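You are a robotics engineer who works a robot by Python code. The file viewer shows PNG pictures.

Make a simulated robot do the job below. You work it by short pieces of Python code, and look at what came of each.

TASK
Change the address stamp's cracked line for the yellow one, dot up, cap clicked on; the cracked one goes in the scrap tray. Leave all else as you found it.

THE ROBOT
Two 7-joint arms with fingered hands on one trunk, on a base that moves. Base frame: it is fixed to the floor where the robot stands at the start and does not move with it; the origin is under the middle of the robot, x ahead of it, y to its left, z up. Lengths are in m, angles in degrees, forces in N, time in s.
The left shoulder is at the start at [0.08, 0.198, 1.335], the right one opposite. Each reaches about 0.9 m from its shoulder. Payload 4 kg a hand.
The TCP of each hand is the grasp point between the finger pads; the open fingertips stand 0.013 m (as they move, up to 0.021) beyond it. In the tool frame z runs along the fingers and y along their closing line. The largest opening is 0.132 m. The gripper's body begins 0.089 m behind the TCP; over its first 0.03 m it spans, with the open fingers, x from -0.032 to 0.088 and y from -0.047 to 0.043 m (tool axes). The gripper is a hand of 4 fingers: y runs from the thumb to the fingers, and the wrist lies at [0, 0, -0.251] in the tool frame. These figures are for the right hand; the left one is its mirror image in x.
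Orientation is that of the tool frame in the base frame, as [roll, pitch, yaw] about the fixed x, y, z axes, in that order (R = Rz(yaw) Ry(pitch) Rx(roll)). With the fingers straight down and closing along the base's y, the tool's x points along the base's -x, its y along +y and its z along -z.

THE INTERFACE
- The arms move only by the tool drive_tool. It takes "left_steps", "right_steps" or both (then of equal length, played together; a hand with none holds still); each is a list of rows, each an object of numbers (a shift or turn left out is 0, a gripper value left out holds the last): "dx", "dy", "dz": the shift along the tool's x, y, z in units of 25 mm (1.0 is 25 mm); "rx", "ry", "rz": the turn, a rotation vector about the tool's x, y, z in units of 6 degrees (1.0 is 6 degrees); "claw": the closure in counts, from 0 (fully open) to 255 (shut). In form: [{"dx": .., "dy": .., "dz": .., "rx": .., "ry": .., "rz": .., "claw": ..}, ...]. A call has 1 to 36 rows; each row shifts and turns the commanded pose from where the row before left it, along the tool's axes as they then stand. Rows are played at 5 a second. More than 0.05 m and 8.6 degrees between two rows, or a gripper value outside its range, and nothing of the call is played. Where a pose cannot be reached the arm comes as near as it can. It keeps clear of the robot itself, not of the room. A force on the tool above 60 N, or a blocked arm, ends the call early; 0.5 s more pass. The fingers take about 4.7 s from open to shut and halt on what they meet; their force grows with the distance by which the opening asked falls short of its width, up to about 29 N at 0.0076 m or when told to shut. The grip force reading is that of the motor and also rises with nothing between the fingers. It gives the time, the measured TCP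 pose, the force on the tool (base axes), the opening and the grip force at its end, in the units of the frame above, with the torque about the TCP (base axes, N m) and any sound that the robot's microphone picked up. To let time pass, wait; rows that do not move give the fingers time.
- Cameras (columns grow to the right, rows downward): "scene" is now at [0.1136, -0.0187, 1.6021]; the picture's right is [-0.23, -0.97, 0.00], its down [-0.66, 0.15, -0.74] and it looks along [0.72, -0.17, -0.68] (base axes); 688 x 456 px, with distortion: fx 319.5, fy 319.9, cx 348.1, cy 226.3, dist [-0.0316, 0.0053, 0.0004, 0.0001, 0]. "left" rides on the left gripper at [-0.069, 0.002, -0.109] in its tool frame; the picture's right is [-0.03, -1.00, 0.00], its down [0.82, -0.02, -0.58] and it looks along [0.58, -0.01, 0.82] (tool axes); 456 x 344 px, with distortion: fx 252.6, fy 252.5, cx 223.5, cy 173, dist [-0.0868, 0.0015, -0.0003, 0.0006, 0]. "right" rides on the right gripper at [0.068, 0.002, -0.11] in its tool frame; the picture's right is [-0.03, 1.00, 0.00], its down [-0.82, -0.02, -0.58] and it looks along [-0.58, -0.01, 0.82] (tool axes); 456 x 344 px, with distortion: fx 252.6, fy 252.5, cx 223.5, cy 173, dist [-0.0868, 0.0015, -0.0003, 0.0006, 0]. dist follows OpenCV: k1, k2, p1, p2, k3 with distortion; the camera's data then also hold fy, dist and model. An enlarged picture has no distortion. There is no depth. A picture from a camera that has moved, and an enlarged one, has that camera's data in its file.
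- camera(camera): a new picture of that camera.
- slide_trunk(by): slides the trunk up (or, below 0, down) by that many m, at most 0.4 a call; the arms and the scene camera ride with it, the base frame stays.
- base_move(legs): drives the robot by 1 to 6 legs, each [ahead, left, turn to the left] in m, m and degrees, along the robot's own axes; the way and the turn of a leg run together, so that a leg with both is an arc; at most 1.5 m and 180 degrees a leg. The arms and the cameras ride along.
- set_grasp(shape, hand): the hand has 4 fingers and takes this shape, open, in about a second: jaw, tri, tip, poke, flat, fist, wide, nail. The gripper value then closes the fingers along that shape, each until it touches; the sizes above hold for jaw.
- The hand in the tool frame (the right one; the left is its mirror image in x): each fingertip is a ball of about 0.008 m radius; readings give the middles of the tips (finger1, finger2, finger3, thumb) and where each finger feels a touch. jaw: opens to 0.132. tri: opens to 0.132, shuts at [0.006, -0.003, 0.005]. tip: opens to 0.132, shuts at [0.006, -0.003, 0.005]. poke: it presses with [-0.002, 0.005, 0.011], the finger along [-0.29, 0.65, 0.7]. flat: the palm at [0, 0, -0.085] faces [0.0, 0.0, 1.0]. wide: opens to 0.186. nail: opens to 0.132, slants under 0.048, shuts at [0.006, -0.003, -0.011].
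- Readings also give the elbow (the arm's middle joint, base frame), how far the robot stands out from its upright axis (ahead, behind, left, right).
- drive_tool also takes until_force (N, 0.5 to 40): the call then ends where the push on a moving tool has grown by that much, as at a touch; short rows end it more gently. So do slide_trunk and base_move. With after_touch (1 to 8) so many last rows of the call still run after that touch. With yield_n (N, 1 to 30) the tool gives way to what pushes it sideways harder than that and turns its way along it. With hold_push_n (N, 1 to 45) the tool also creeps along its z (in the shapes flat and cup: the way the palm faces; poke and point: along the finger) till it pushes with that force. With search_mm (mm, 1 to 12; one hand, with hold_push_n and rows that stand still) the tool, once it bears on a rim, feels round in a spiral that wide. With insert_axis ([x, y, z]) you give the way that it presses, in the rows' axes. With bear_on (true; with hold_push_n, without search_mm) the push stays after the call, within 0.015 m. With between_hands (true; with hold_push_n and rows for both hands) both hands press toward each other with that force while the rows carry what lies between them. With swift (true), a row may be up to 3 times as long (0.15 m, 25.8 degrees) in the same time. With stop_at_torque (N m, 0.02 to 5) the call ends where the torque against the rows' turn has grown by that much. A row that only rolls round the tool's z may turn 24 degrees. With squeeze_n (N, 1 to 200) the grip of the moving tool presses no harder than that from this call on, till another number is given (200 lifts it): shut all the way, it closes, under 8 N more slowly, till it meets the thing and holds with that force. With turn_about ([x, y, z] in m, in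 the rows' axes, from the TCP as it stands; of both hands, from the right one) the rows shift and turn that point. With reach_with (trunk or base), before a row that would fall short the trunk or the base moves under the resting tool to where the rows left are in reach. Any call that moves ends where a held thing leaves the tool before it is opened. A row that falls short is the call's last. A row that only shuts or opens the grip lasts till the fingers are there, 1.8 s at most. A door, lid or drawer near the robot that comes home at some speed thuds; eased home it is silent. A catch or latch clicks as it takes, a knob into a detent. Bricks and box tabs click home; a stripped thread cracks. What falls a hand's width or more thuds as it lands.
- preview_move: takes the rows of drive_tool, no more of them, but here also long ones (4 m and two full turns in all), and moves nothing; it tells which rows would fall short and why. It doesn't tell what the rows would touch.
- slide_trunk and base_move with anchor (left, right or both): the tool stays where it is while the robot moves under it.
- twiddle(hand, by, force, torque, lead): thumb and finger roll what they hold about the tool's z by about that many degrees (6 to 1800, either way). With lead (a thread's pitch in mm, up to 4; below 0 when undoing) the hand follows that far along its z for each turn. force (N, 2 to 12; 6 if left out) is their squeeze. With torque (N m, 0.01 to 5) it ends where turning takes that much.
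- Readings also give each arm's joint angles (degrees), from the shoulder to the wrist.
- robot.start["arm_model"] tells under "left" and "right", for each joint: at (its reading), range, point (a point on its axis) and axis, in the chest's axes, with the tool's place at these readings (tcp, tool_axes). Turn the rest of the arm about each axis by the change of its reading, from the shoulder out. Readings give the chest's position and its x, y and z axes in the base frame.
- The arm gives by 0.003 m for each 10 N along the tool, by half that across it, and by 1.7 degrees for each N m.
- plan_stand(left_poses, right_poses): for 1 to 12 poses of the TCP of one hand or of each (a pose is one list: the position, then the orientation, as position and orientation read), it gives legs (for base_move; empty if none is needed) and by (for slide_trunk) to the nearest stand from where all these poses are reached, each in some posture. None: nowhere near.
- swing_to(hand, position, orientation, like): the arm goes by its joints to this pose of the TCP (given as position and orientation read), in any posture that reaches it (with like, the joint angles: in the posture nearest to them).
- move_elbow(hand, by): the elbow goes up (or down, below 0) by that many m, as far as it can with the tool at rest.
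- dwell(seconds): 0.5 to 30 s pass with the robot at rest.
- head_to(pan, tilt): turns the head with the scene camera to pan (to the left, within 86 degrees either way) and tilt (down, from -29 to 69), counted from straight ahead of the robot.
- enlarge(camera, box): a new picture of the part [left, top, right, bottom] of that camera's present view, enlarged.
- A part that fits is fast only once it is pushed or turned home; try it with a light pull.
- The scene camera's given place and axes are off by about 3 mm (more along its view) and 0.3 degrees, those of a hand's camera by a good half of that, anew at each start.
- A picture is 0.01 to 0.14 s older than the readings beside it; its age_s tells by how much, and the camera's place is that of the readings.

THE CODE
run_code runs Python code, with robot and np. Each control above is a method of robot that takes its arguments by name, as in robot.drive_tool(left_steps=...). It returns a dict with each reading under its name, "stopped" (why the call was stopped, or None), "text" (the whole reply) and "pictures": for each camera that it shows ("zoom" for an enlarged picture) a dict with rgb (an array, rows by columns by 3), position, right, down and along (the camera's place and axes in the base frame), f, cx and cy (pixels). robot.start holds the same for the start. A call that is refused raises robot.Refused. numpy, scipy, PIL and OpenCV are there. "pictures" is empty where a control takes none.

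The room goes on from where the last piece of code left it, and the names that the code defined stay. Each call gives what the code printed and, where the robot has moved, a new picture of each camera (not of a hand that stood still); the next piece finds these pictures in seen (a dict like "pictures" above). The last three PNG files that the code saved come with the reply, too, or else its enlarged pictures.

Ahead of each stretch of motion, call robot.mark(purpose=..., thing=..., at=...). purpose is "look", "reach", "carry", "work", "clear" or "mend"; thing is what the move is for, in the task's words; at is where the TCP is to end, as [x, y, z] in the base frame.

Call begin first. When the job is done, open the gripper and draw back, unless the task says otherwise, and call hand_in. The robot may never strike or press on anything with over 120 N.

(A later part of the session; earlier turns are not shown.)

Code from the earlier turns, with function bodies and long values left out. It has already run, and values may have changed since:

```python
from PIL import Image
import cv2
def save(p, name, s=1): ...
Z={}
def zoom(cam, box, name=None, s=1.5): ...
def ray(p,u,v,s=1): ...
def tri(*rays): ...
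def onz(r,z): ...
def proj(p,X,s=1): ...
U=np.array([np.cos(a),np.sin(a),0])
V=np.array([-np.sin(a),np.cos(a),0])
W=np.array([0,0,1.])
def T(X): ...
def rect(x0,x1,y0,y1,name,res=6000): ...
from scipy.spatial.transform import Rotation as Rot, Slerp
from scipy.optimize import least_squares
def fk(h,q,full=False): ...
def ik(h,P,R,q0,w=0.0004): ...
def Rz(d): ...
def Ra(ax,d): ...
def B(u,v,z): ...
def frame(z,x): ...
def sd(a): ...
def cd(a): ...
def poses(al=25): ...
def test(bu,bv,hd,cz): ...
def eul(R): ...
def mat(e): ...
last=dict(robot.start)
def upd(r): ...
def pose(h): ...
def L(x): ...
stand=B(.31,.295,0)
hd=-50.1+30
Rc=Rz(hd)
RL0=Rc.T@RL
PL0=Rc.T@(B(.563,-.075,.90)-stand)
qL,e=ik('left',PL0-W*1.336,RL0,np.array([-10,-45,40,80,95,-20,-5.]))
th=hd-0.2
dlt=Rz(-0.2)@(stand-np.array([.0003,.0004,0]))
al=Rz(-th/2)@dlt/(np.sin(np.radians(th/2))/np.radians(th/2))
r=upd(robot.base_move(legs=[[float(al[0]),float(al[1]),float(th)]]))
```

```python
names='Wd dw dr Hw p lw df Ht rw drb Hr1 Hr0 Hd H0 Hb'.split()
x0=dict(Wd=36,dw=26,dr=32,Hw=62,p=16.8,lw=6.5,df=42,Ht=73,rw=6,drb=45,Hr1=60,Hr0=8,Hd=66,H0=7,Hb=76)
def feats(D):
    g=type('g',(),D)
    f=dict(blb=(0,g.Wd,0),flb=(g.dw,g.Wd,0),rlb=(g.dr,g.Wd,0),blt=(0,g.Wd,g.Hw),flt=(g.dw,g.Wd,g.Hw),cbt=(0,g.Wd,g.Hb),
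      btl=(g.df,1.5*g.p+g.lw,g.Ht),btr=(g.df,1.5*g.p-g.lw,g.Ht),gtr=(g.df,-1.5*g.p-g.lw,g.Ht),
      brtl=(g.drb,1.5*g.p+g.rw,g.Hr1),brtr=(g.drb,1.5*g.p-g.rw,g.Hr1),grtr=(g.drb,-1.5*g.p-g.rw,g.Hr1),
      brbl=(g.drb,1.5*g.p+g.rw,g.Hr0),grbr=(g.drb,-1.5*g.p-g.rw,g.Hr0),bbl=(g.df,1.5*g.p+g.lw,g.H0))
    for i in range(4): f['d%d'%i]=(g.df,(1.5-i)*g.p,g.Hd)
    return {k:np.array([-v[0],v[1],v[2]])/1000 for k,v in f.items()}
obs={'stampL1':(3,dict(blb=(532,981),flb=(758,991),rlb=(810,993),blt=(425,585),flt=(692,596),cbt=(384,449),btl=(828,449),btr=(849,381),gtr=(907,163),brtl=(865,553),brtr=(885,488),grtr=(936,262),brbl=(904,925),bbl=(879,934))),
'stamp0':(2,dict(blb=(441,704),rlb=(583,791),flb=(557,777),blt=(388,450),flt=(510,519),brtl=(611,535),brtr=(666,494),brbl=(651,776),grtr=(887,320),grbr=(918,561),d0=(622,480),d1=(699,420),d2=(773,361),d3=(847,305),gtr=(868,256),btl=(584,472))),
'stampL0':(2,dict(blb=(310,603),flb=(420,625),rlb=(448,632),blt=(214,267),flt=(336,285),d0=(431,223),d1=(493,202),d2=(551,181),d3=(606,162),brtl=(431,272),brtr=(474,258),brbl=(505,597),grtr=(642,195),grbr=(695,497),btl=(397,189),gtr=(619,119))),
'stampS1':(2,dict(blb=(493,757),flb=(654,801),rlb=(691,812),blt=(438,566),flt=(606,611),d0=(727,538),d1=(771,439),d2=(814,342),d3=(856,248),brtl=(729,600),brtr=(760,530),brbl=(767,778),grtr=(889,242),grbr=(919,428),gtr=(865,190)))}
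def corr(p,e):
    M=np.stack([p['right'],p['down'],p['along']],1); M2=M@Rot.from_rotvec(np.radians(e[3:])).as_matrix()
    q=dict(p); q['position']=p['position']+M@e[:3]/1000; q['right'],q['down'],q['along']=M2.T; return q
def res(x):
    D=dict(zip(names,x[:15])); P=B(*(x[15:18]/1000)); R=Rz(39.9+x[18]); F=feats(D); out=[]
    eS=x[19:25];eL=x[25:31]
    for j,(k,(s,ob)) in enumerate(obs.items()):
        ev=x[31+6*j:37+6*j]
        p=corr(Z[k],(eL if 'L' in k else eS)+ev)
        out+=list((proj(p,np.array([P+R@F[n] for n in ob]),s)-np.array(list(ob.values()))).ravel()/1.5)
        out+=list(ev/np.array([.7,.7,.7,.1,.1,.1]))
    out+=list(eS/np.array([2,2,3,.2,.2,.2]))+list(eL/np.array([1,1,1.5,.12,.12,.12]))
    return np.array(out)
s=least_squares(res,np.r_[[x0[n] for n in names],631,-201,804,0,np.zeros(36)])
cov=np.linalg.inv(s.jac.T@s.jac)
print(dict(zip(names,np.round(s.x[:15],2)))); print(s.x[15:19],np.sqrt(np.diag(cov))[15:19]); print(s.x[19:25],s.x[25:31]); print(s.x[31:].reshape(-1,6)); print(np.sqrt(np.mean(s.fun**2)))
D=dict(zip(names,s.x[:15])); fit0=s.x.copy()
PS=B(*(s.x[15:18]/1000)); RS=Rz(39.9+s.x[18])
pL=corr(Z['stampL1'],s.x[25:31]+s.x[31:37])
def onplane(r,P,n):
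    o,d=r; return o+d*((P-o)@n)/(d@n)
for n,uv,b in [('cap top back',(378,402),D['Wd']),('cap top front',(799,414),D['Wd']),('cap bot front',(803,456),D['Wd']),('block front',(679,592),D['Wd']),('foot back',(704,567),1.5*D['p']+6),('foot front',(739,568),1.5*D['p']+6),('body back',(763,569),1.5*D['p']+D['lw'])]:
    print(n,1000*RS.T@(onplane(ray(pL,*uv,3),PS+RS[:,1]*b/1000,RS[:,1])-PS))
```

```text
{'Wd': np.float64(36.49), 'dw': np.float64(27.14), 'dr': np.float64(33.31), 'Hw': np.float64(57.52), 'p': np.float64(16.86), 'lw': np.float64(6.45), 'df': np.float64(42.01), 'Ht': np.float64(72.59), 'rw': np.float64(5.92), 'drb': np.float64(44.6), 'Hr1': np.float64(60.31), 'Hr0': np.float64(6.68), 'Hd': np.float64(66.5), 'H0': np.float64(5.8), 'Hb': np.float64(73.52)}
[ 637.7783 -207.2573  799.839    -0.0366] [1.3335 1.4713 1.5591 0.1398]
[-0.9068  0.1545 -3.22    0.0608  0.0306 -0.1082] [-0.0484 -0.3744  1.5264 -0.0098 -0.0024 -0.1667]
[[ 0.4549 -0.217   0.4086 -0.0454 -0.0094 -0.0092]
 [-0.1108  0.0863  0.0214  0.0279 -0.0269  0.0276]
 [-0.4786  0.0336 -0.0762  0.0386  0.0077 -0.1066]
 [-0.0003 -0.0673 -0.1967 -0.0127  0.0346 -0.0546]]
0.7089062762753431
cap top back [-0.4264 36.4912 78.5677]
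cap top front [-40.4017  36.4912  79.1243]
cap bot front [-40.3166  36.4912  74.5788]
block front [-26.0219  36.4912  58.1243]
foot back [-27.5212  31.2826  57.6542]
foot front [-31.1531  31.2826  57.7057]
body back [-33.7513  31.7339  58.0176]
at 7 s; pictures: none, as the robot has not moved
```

```python
from math import comb
zt=0.800
CMD={}
def bez(pts,s):
    n=len(pts)-1; return sum(comb(n,i)*s**i*(1-s)**(n-i)*np.array(p) for i,p in enumerate(pts))
def ease(t): return t*t*(3-2*t)
def claw(w): return float(np.clip(255*(1-w/0.132),0,255))
def torows(P,R,ps,cl=None):
    rows=[]
    for i,(p,r) in enumerate(ps):
        d=R.T@(p-P)/0.025; w=np.degrees(Rot.from_matrix(R.T@r).as_rotvec())/6
        row=dict(zip(['dx','dy','dz','rx','ry','rz'],[round(float(x),5) for x in np.r_[d,w]]))
        if cl is not None:
            c=cl[i] if hasattr(cl,'__len__') else cl
            if c is not None: row['claw']=round(float(c),1)
        rows.append(row);P,R=p,r
    return rows
def plan(P,R,pts,R1,n,rs=(0,1),lin=False):
    sl=Slerp([0,1],Rot.from_matrix([R,R1])); out=[]
    for i in range(1,n+1):
        t=i/n; tr=np.clip((t-rs[0])/(rs[1]-rs[0]),0,1)
        out.append((bez([P]+list(pts),t if lin else ease(t)),sl(tr if lin else ease(tr)).as_matrix()))
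    return out
def brief(r,h):
    P,R=pose(h)
    print(h,'t',r['time_s'],'stopped',r['stopped'],'T',T(P),'F',r[h+'_ft_force'],'Tq',r[h+'_torque'],'w',r[h+'_gripper_width'],'grip',r[h+'_finger_force'],'q',r[h+'_joint angles'])
    if h in CMD: print('   err mm (u,v,z)',1000*(T(P)-T(CMD[h][0])),'deg',Rz(-39.9)@np.degrees(Rot.from_matrix(R@CMD[h][1].T).as_rotvec()))
    print('   tips',r[h+'_fingertips'])
    ex={k:v for k,v in r.items() if k not in robot.start}
    if ex: print('   ',ex)
def go(h,pts,R1=None,n=8,cl=None,rs=(0,1),lin=False,start=None,dry=False,tail=0,**kw):
    P,R=start if start is not None else pose(h)
    if R1 is None: R1=R
    ps=plan(P,R,pts,R1,n,rs,lin); ps+= [ps[-1]]*tail
    rows=torows(P,R,ps,cl)
    if dry: print(robot.preview_move(**{h+'_steps':rows})['text']); return ps
    r=upd(robot.drive_tool(**{h+'_steps':rows},**kw)); CMD[h]=ps[-1]; brief(r,h); return r
RL=frame(cd(10)*(-V*cd(1)+U*sd(1))-W*sd(10),-W)
PLh=B(.6155,-.179,.835)
ptsL=[B(.585,-.095,.875),B(.62,-.105,.84),B(.6155,-.125,.835),B(.6155,-.150,.835)]
ps=go('left',ptsL,RL,13,cl=claw(.068),dry=True)
for p,_ in ps: print(T(p))
```

```text
every row is in reach
left fingertips at the last pose, as now bent (base frame): [[0.967, 0.08, 0.853], [0.963, 0.085, 0.817], [0.851, -0.012, 0.817], [0.855, -0.017, 0.852]]
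[ 0.5599 -0.0869  0.8979]
[ 0.5651 -0.0886  0.8931]
[ 0.5731 -0.0913  0.8855]
[ 0.5829 -0.0949  0.8759]
[ 0.5931 -0.0997  0.8654]
[ 0.6022 -0.1057  0.8553]
[ 0.6091 -0.1128  0.847 ]
[ 0.6132 -0.1208  0.8411]
[ 0.6151 -0.1291  0.8375]
[ 0.6156 -0.1371  0.8358]
[ 0.6156 -0.1438  0.8351]
[ 0.6155 -0.1483  0.835 ]
[ 0.6155 -0.15    0.835 ]
at 7 s; pictures: scene
```

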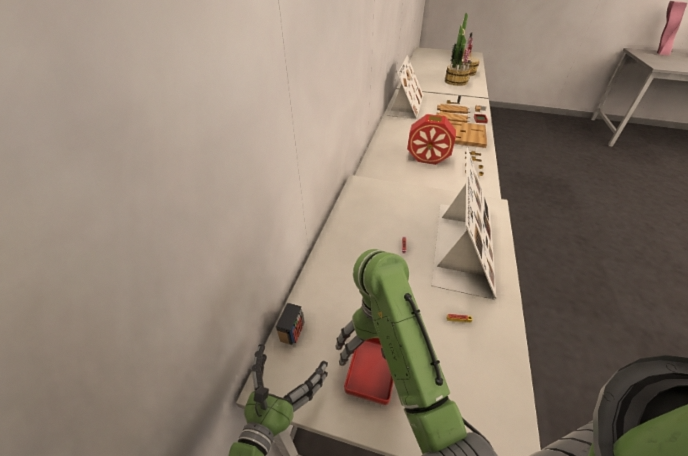

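```python
robot.mark(purpose='reach',thing='address stamp',at=L(PLh))
ptsL=[B(.59,-.093,.872),B(.622,-.10,.838),B(.6155,-.125,.835),B(.6155,-.15,.835),PLh]
r=go('left',ptsL,RL,15,cl=claw(.064))
zoom('left',[110,0,350,200],'stampL2',3)
zoom('scene',[235,295,335,400],'stampS2',2)
```

```text
left t 10.7 stopped None T [ 0.6164 -0.1787  0.8358] F [0.8, 0.0, 1.1] Tq [-0.04, 0.04, -0.01] w 0.0633 grip 0.1 q [-9.1, -19.9, 20.5, 71.5, 116.9, -23.0, -19.8]
   err mm (u,v,z) [0.896  0.3071 0.8   ] deg [0.0996 0.0195 0.2015]
   tips [[-0.0184, 0.039, 0.005], [0.0183, 0.0388, 0.0053], [0.0185, -0.0389, 0.0054], [-0.0187, -0.04, 0.0053]]
    {"left joints allow a turn about the tool's z of": [160.0, -220.0]}
at 11 s; pictures: scene, left, stampL2.png, stampS2.png
```

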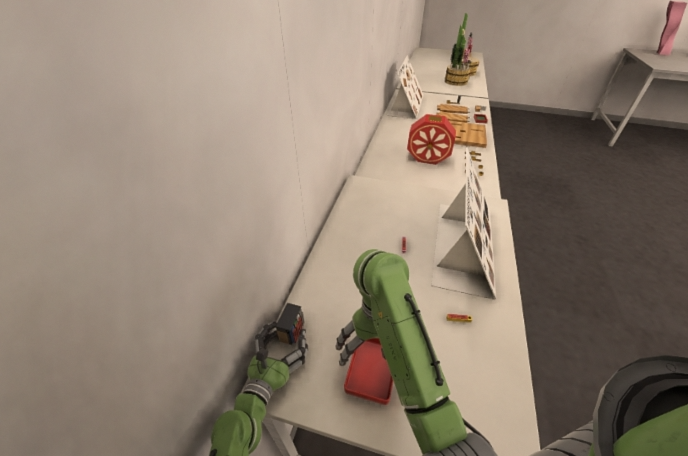

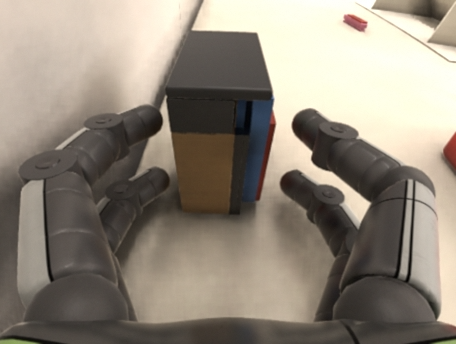

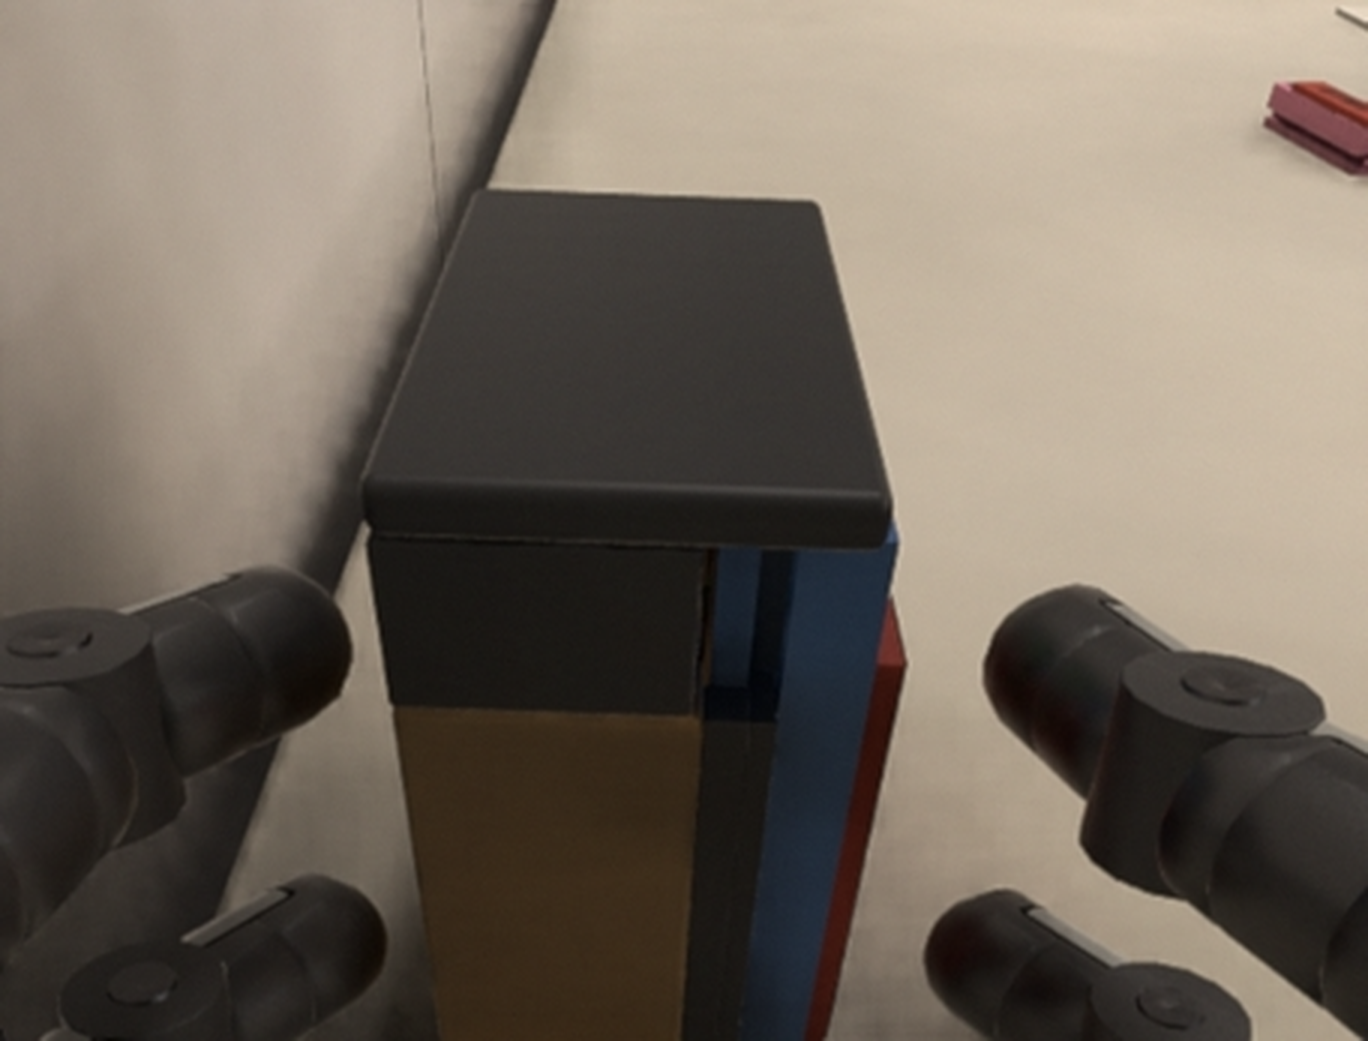

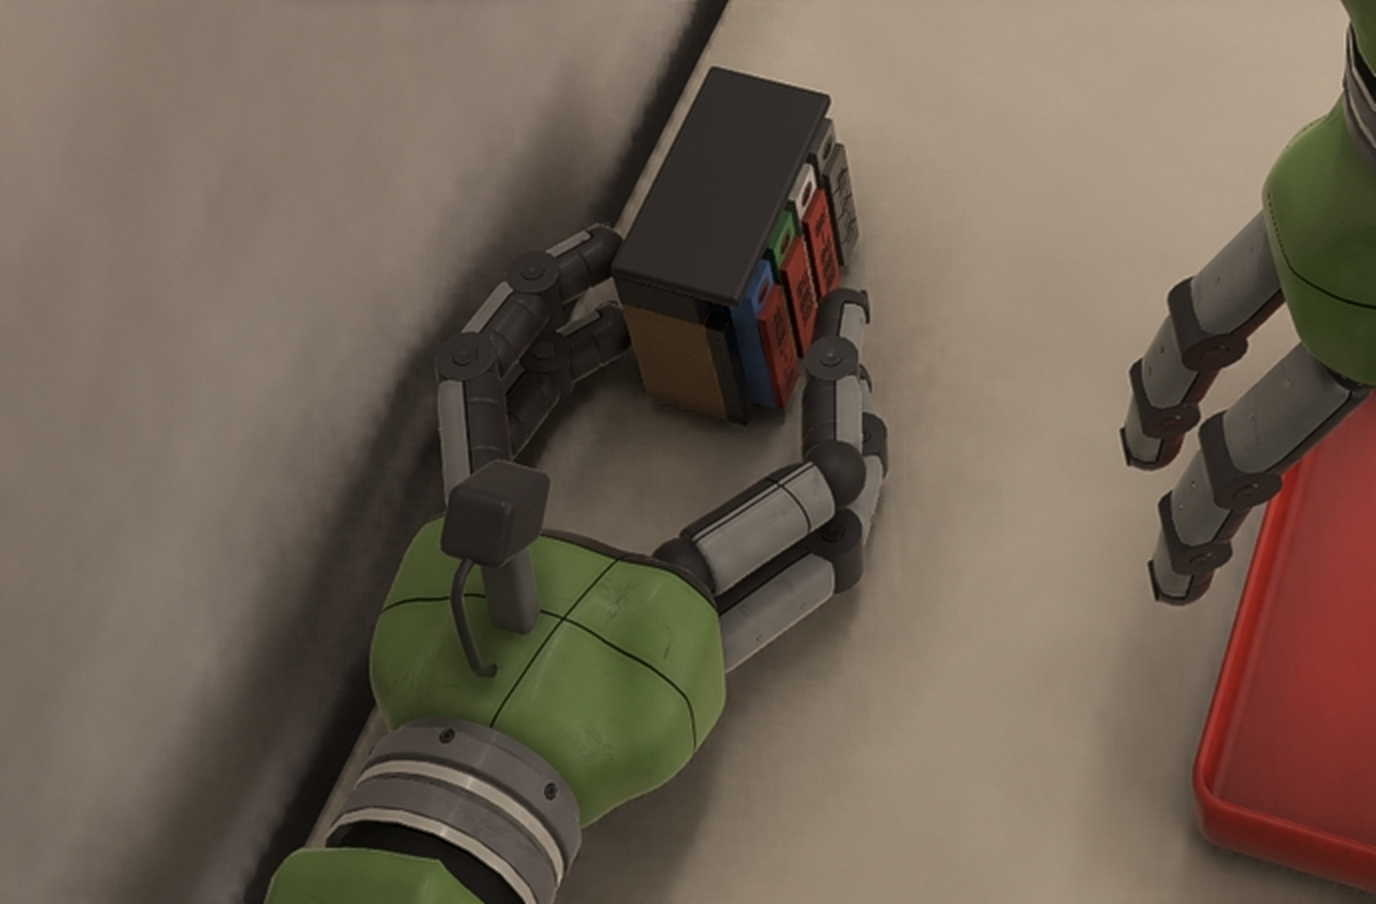

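```python
eS=fit0[19:25];eL=fit0[25:31]
zoom('left',[130,85,330,225],'stampL3',3)
def fitstamp(views,free=(0,1,2,3),x0=None):
    F=feats(D); x0=np.r_[T(PS)*1000,0,0,0] if x0 is None else x0.copy()
    def mk(y):
        x=x0.copy(); x[list(free)]=y
        return x,B(*(x[:3]/1000)),Rz(39.9+x[3])@Rot.from_rotvec(np.radians([x[4],x[5],0])).as_matrix()
    def f(y):
        x,P,R=mk(y); return np.concatenate([(proj(p,np.array([P+R@(F[n] if isinstance(n,str) else np.array(n)/1000) for n in ob]),s)-np.array(list(ob.values()))).ravel() for p,s,ob in views])
    s=least_squares(f,x0[list(free)]); print('fit',mk(s.x)[0],'rms px',np.sqrt(np.mean(s.fun**2)).round(2)); return mk(s.x)[1:]
P_,R_=fitstamp([(corr(Z['stampL2'],eL),3,dict(blt=(392,706),flt=(700,716),cbt=(368,533),btl=(895,543),brtl=(904,664),brtr=(891,600)))])
def tips(h):
    P,R=pose(h); return P+np.array(last[h+'_fingertips'])@R.T
print((tips('left')-P_)@R_*1000)
```

```text
fit [ 637.8559 -207.9267  799.1272   -1.3667    0.        0.    ] rms px 2.27
[[ 17.1802  22.3203  53.8989]
 [ 16.6942  28.4453  17.7151]
 [-60.925   24.9003  17.5244]
 [-61.7248  18.4328  54.1658]]
at 11 s; pictures: stampL3.png
```

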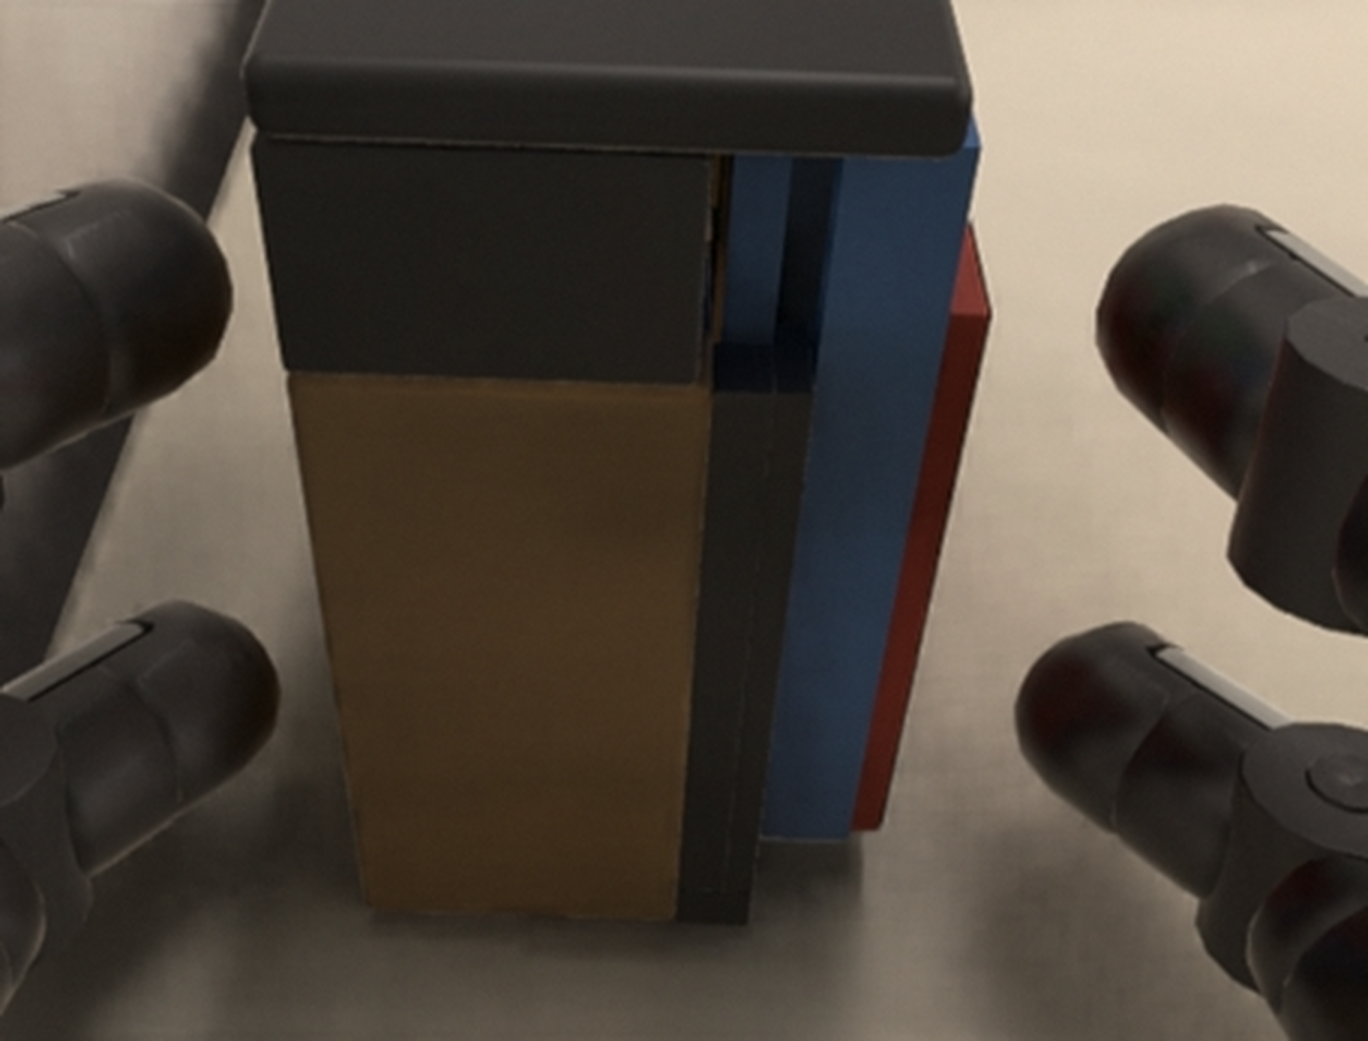

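```python
def boxedges(lo,hi):
    c=np.array([[x,y,z] for x in (lo[0],hi[0]) for y in (lo[1],hi[1]) for z in (lo[2],hi[2])])/1000
    return [(c[i],c[j]) for i in range(8) for j in range(i) if bin(i^j).count('1')==1]
def overlay(p,name,s,edges=(),balls=(),col=(0,255,0)):
    im=np.array(Image.fromarray(p['rgb']).resize((int(p['rgb'].shape[1]*s),int(p['rgb'].shape[0]*s)),Image.LANCZOS))
    im=(255*(im/255.)**0.7).astype(np.uint8)
    for a,b in edges:
        uv=proj(p,np.array([a,b]),s); cv2.line(im,tuple(int(x*16) for x in uv[0]),tuple(int(x*16) for x in uv[1]),col,1,cv2.LINE_AA,4)
    for c in balls:
        d=c-p['position'];d/=np.linalg.norm(d);e1=np.cross(d,p['down']);e1/=np.linalg.norm(e1);e2=np.cross(d,e1)
        uv=proj(p,np.array([c+.008*(e1*np.cos(t)+e2*np.sin(t)) for t in np.linspace(0,6.283,40)]),s)
        cv2.polylines(im,[(uv*16).astype(np.int32)],True,(0,255,255),1,cv2.LINE_AA,4)
    Image.fromarray(im).save(name+'.png')
def stampedges(P,R,cap=True,lines=(0,1,2,3)):
    e=boxedges((-D['dw'],-D['Wd'],0),(0,D['Wd'],D['Hw']))+boxedges((-D['dr'],-D['Wd'],0),(-D['dw'],D['Wd'],D['Hw']))
    for i in lines:
        b=(1.5-i)*D['p']; e+=boxedges((-D['df'],b-D['lw'],D['H0']),(-33.75,b+D['lw'],D['Ht']))+boxedges((-D['drb'],b-D['rw'],D['Hr0']),(-D['df'],b+D['rw'],D['Hr1']))
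    if cap: e+=boxedges((-40.4,-D['Wd'],73.5),(0,D['Wd'],79.5))
    return [(P+R@a,P+R@b) for a,b in e]
P_,R_=fitstamp([(corr(Z['stampL3'],eL),3,dict(blt=(287,372),flt=(711,389),cbt=(251,135),btl=(977,149),brtl=(990,318),brtr=(972,222),blb=(367,911),flb=(677,921),rlb=(748,924),bbl=(850,841),brbl=(879,831)))],free=(0,1,2,3,4,5))
overlay(corr(Z['stampL3'],eL),'ov',3,stampedges(P_,R_),tips('left'))
overlay(corr(Z['stampL2'],eL),'ov2',3,stampedges(P_,R_),tips('left'))
print((tips('left')-P_)@R_*1000)
```

```text
fit [ 637.8187 -207.4281  799.372    -0.9012   -0.1544    0.1844] rms px 2.62
[[ 17.2331  21.5374  53.768 ]
 [ 16.9133  27.7636  17.5996]
 [-60.7311  24.8502  17.1513]
 [-61.7013  18.2907  53.7722]]
at 11 s; pictures: ov.png, ov2.png
```

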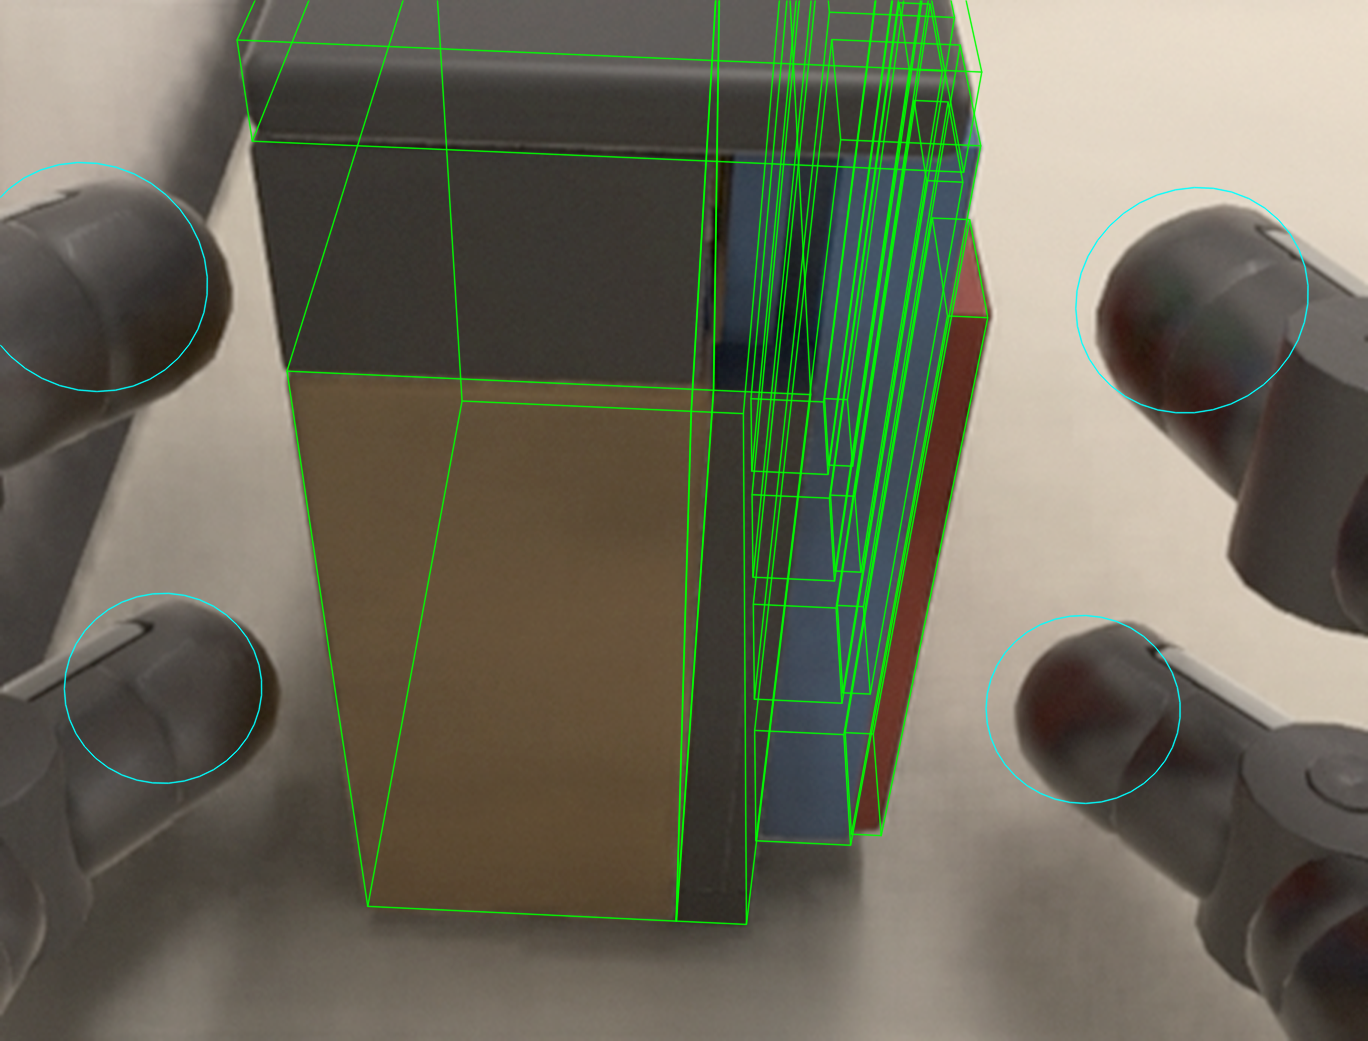

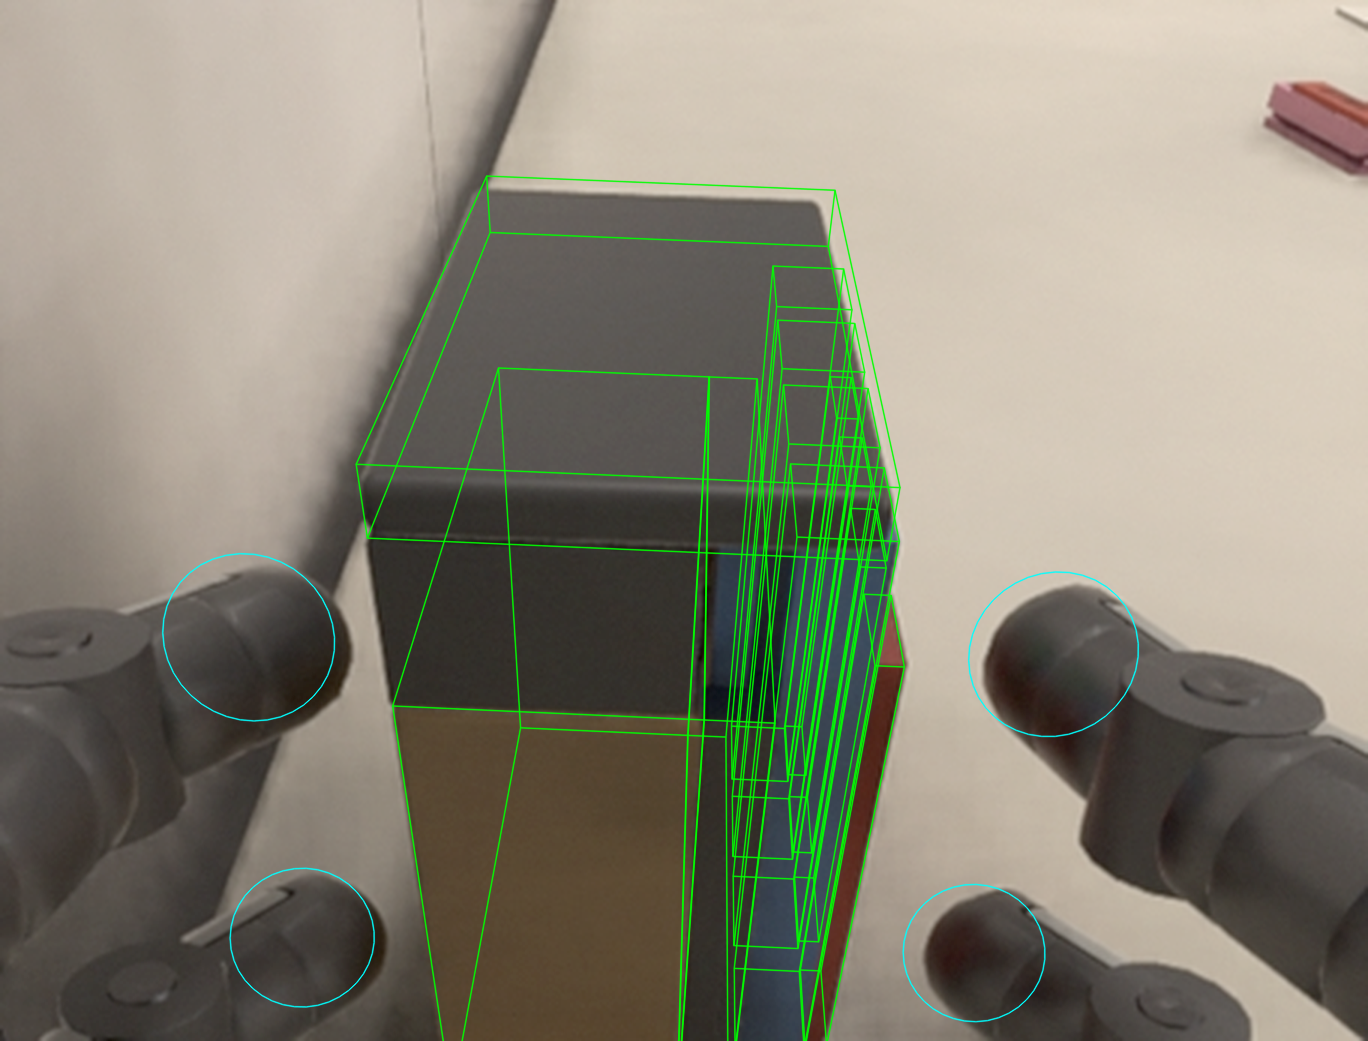

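```python
P,R=pose('left'); tgt=P+U*.0016+V*.002-W*.002
robot.mark(purpose='reach',thing='address stamp',at=L(tgt))
ps=plan(P,R,[tgt],R,3); ps+=[ps[-1]]*2
r=upd(robot.drive_tool(left_steps=torows(P,R,ps,[claw(.058),claw(.054),claw(.05),255,255]),squeeze_n=26)); CMD['left']=ps[-1]; brief(r,'left')
zoom('left',[130,20,330,225],'stampL4',3)
```

```text
left t 12.9 stopped None T [ 0.615  -0.1768  0.8333] F [-0.1, -0.4, 0.0] Tq [0.01, 0.0, -0.01] w 0.04 grip 25.8 q [-9.1, -19.8, 20.1, 71.6, 117.5, -23.1, -20.5]
   err mm (u,v,z) [-2.9796 -0.0644 -0.5   ] deg [-0.0004  0.0175 -0.2985]
   tips [[-0.018, 0.0285, 0.0043], [0.0179, 0.0284, 0.0038], [0.018, -0.0257, 0.0048], [-0.0182, -0.0265, 0.0043]]
    {'left_mean force': [0.11, -0.07, 0.17], 'left_touch': [[-0.0176, 0.0226, 0.0047], [0.0184, 0.0233, 0.0041], [0.0182, -0.0219, 0.0039], [-0.0181, -0.0222, 0.0037]], 'right_mean force': [0.18, -0.09, 0.14], "left joints allow a turn about the tool's z of": [150.0, -220.0]}
at 13 s; pictures: scene, left, stampL4.png
```

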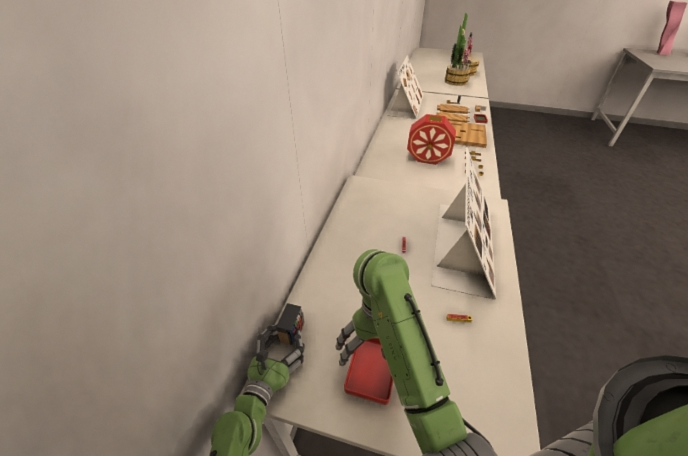

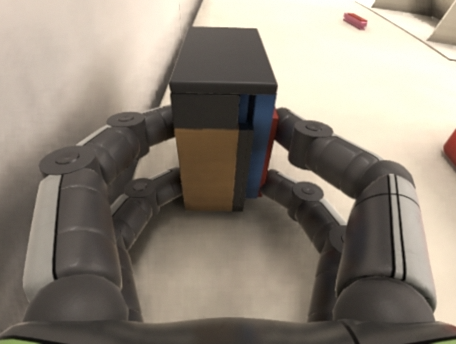

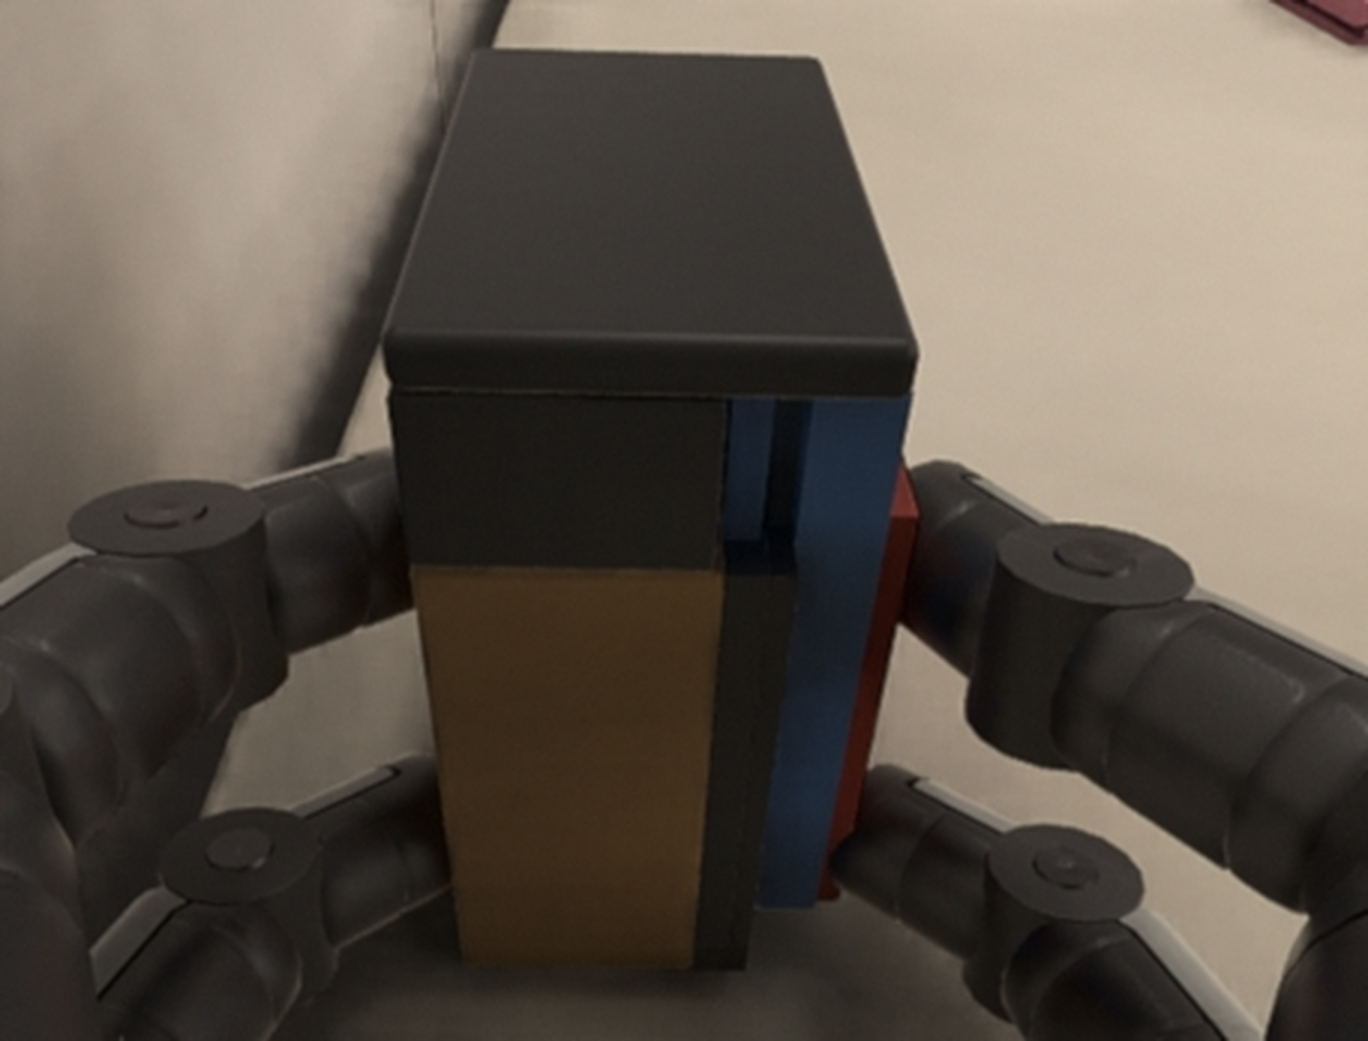

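```python
PS,RS=fitstamp([(corr(Z['stampL4'],eL),3,dict(blt=(410,564),flt=(723,573),cbt=(388,389),btl=(912,396),brtl=(918,517),blb=(460,966),flb=(693,970),rlb=(745,970),bbl=(814,908),brbl=(837,900)))],free=(0,1,2,3,4,5))
overlay(corr(Z['stampL4'],eL),'ov',3,stampedges(PS,RS,lines=(0,)),tips('left'))
robot.mark(purpose='reach',thing='cap',at=L(B(.625,-.207,.868)))
r=upd(robot.set_grasp(shape='tip',hand='right')); brief(r,'right')
zoom('scene',[255,295,325,365],'stampS3',2)
```

```text
fit [ 638.9179 -206.7879  798.8772    0.9558    0.5324    0.0021] rms px 2.45
right t 13.8 stopped None T [ 0.3903 -0.1627  0.9265] F [-0.1, -0.4, -0.1] Tq [0.0, 0.03, -0.02] w 0.1318 grip 0.0 q [-7.6, -21.9, 59.8, 80.0, 106.4, 163.3, 24.0]
   tips [[0.0181, 0.0735, 0.005], [-0.0176, 0.0736, 0.0053], [-0.0186, -0.074, 0.0045], [0.0177, -0.0738, 0.0051]]
    {'left_touch': [[-0.018, 0.0234, 0.004], [0.0177, 0.0236, 0.004], [0.0184, -0.0224, 0.0044], [-0.0172, -0.0218, 0.0042]]}
at 14 s; pictures: scene, ov.png, stampS3.png
```

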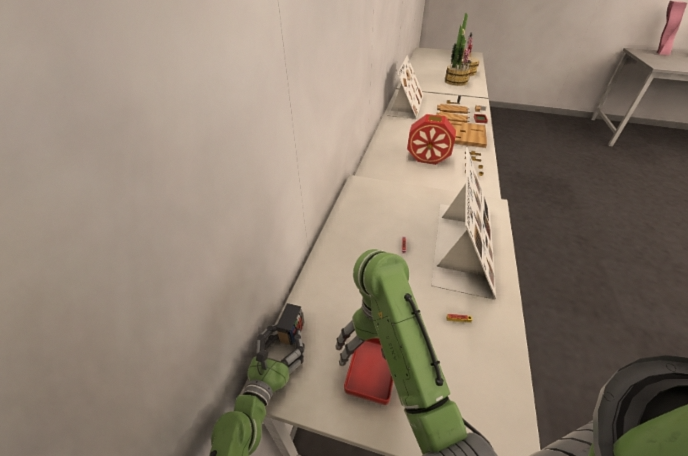

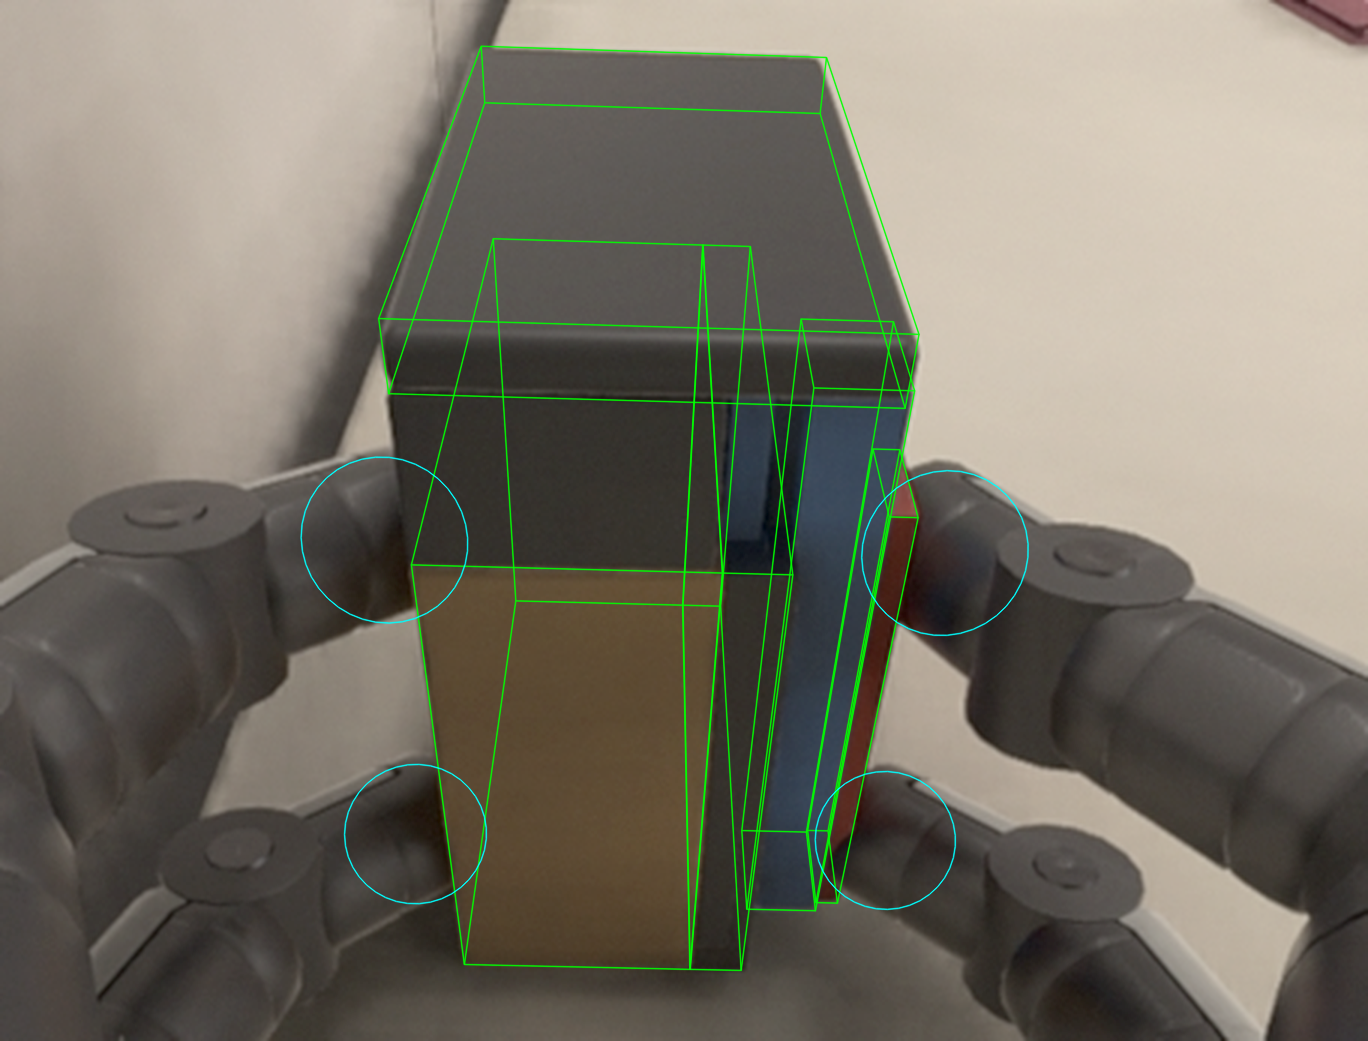

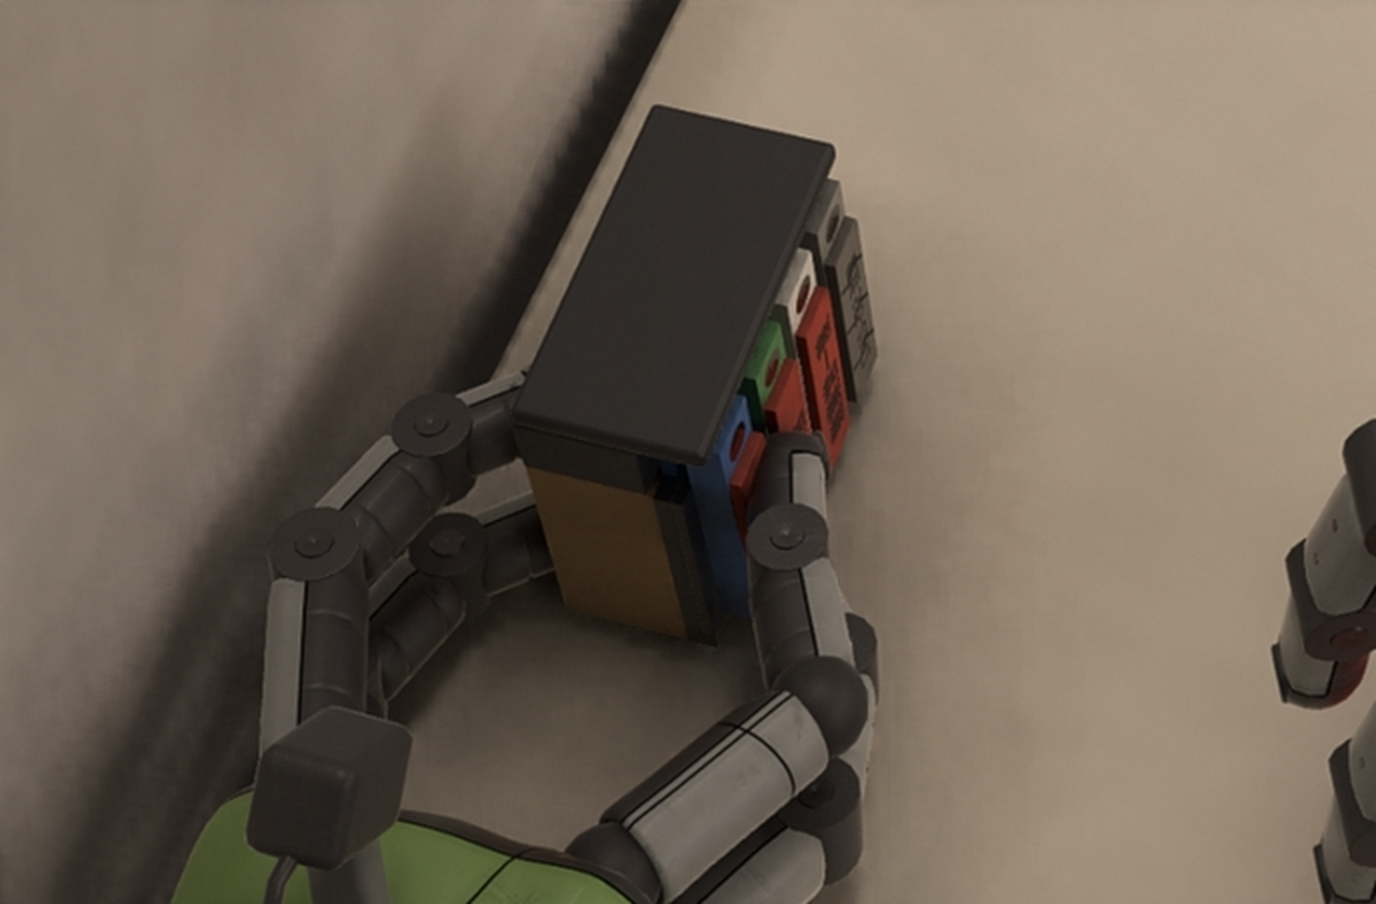

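```python
def chest(): return np.array(last['chest position']),np.array(last['chest axes']).T
def ikw(h,P,R,q0):
    C,Rc=chest(); return ik(h,Rc.T@(P-C),Rc.T@R,np.array(q0,float))
def fkw(h,q):
    C,Rc=chest(); p,r,pts=fk(h,q,True); return C+Rc@p,Rc@r,[C+Rc@x for x in pts]
PS=B(.6388,-.2072,.800); RS=Rz(39.9+1.0); SU,SV=RS[:,0],RS[:,1]
def St(d,b,h): return PS+RS@np.array([-d,b,h])/1000
lean=25
Rcap=frame(SU*sd(lean)-W*cd(lean),-SU)
pinA=np.array([.018,0,.005]); pinB=np.array([-.018,0,.005])
Pcap=St(13,0,67.5)-Rcap@pinA
Ppre=Pcap+W*.06-SU*.03
qa=np.array(last['right_joint angles'])
qb,e=ikw('right',Ppre,Rcap,[-15,5,35,64,50,-104,-100]);print(qb,e,T(Pcap))
P0=pose('right')[0]
for s_ in np.linspace(0,1,11):
    p,r_,pts=fkw('right',qa+(qb-qa)*s_); d=(Ppre-P0)/np.linalg.norm(Ppre-P0); print(T(p),T(pts[5]),np.linalg.norm(np.cross(p-P0,d)).round(3))
```

```text
[ -15.5835    6.8269   42.4422   63.0151   56.4606 -115.7218  -93.8753] 0.000138255026871639 [ 0.64   -0.2072  0.8796]
[ 0.3884 -0.162   0.9274] [ 0.3882 -0.1623  1.1788] 0.001
[ 0.3298 -0.2638  0.9538] [ 0.3989 -0.1681  1.1757] 0.115
[ 0.3086 -0.3537  1.0295] [ 0.4099 -0.1738  1.173 ] 0.229
[ 0.3365 -0.4123  1.1288] [ 0.421  -0.1793  1.1708] 0.326
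[ 0.4107 -0.4299  1.2192] [ 0.4324 -0.1846  1.169 ] 0.386
[ 0.5137 -0.4078  1.2711] [ 0.444  -0.1895  1.1676] 0.397
[ 0.6184 -0.3572  1.2674] [ 0.4557 -0.1942  1.1667] 0.356
[ 0.6954 -0.2959  1.209 ] [ 0.4675 -0.1986  1.1662] 0.272
[ 0.7223 -0.2424  1.1141] [ 0.4795 -0.2026  1.1662] 0.168
[ 0.6908 -0.2109  1.0133] [ 0.4916 -0.2063  1.1666] 0.07
[ 0.6101 -0.2077  0.9396] [ 0.5038 -0.2097  1.1675] 0.0
at 14 s; pictures: none, as the robot has not moved
```

```python
lean=20
Rcap=frame(SU*sd(lean)-W*cd(lean),-SU)
Pcap=St(13,0,68.5)-Rcap@pinA
Ppre=Pcap+W*.035-SU*.008
for P in (Ppre,Pcap): print(ikw('right',P,Rcap,[-15,15,35,64,150,120,0]))
for yaw in (0,-20,-35):
    Rd=Rz(yaw)@Rcap; print(yaw,ikw('right',B(.53,-.32,.811)-Rd@pinA,Rd,[-15,15,35,64,150,120,0]))
ps=go('right',[B(.5,-.2,.97),Ppre+W*.04-SU*.02,Pcap],Rcap,14,cl=claw(.092),dry=True)
```

```text
(array([-19.2181,  17.0882,  30.1322,  61.6584, 155.3457, 115.0574,  11.5586]), np.float64(0.00010528198331018978))
(array([-19.8393,  18.8865,  25.765 ,  58.54  , 159.2931, 106.9546,  14.9521]), np.float64(0.0001765570287106855))
0 (array([ -4.2628,  39.562 , -10.6984,  65.5006, 164.    , 101.2947,   0.5718]), np.float64(0.06154545144673879))
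-20 (array([ -5.3882,  24.5862,  13.4519,  56.2447, 164.    ,  93.6309,  24.3539]), np.float64(0.000976357647980441))
-35 (array([ -7.2219,  20.418 ,  18.9007,  55.2737, 160.1891,  90.3941,  42.7073]), np.float64(0.0003952402111728125))
every row is in reach
right fingertips at the last pose, as now bent (base frame): [[0.901, 0.056, 0.869], [0.927, 0.078, 0.881], [1.024, -0.034, 0.881], [0.998, -0.056, 0.869]]
at 14 s; pictures: scene
```

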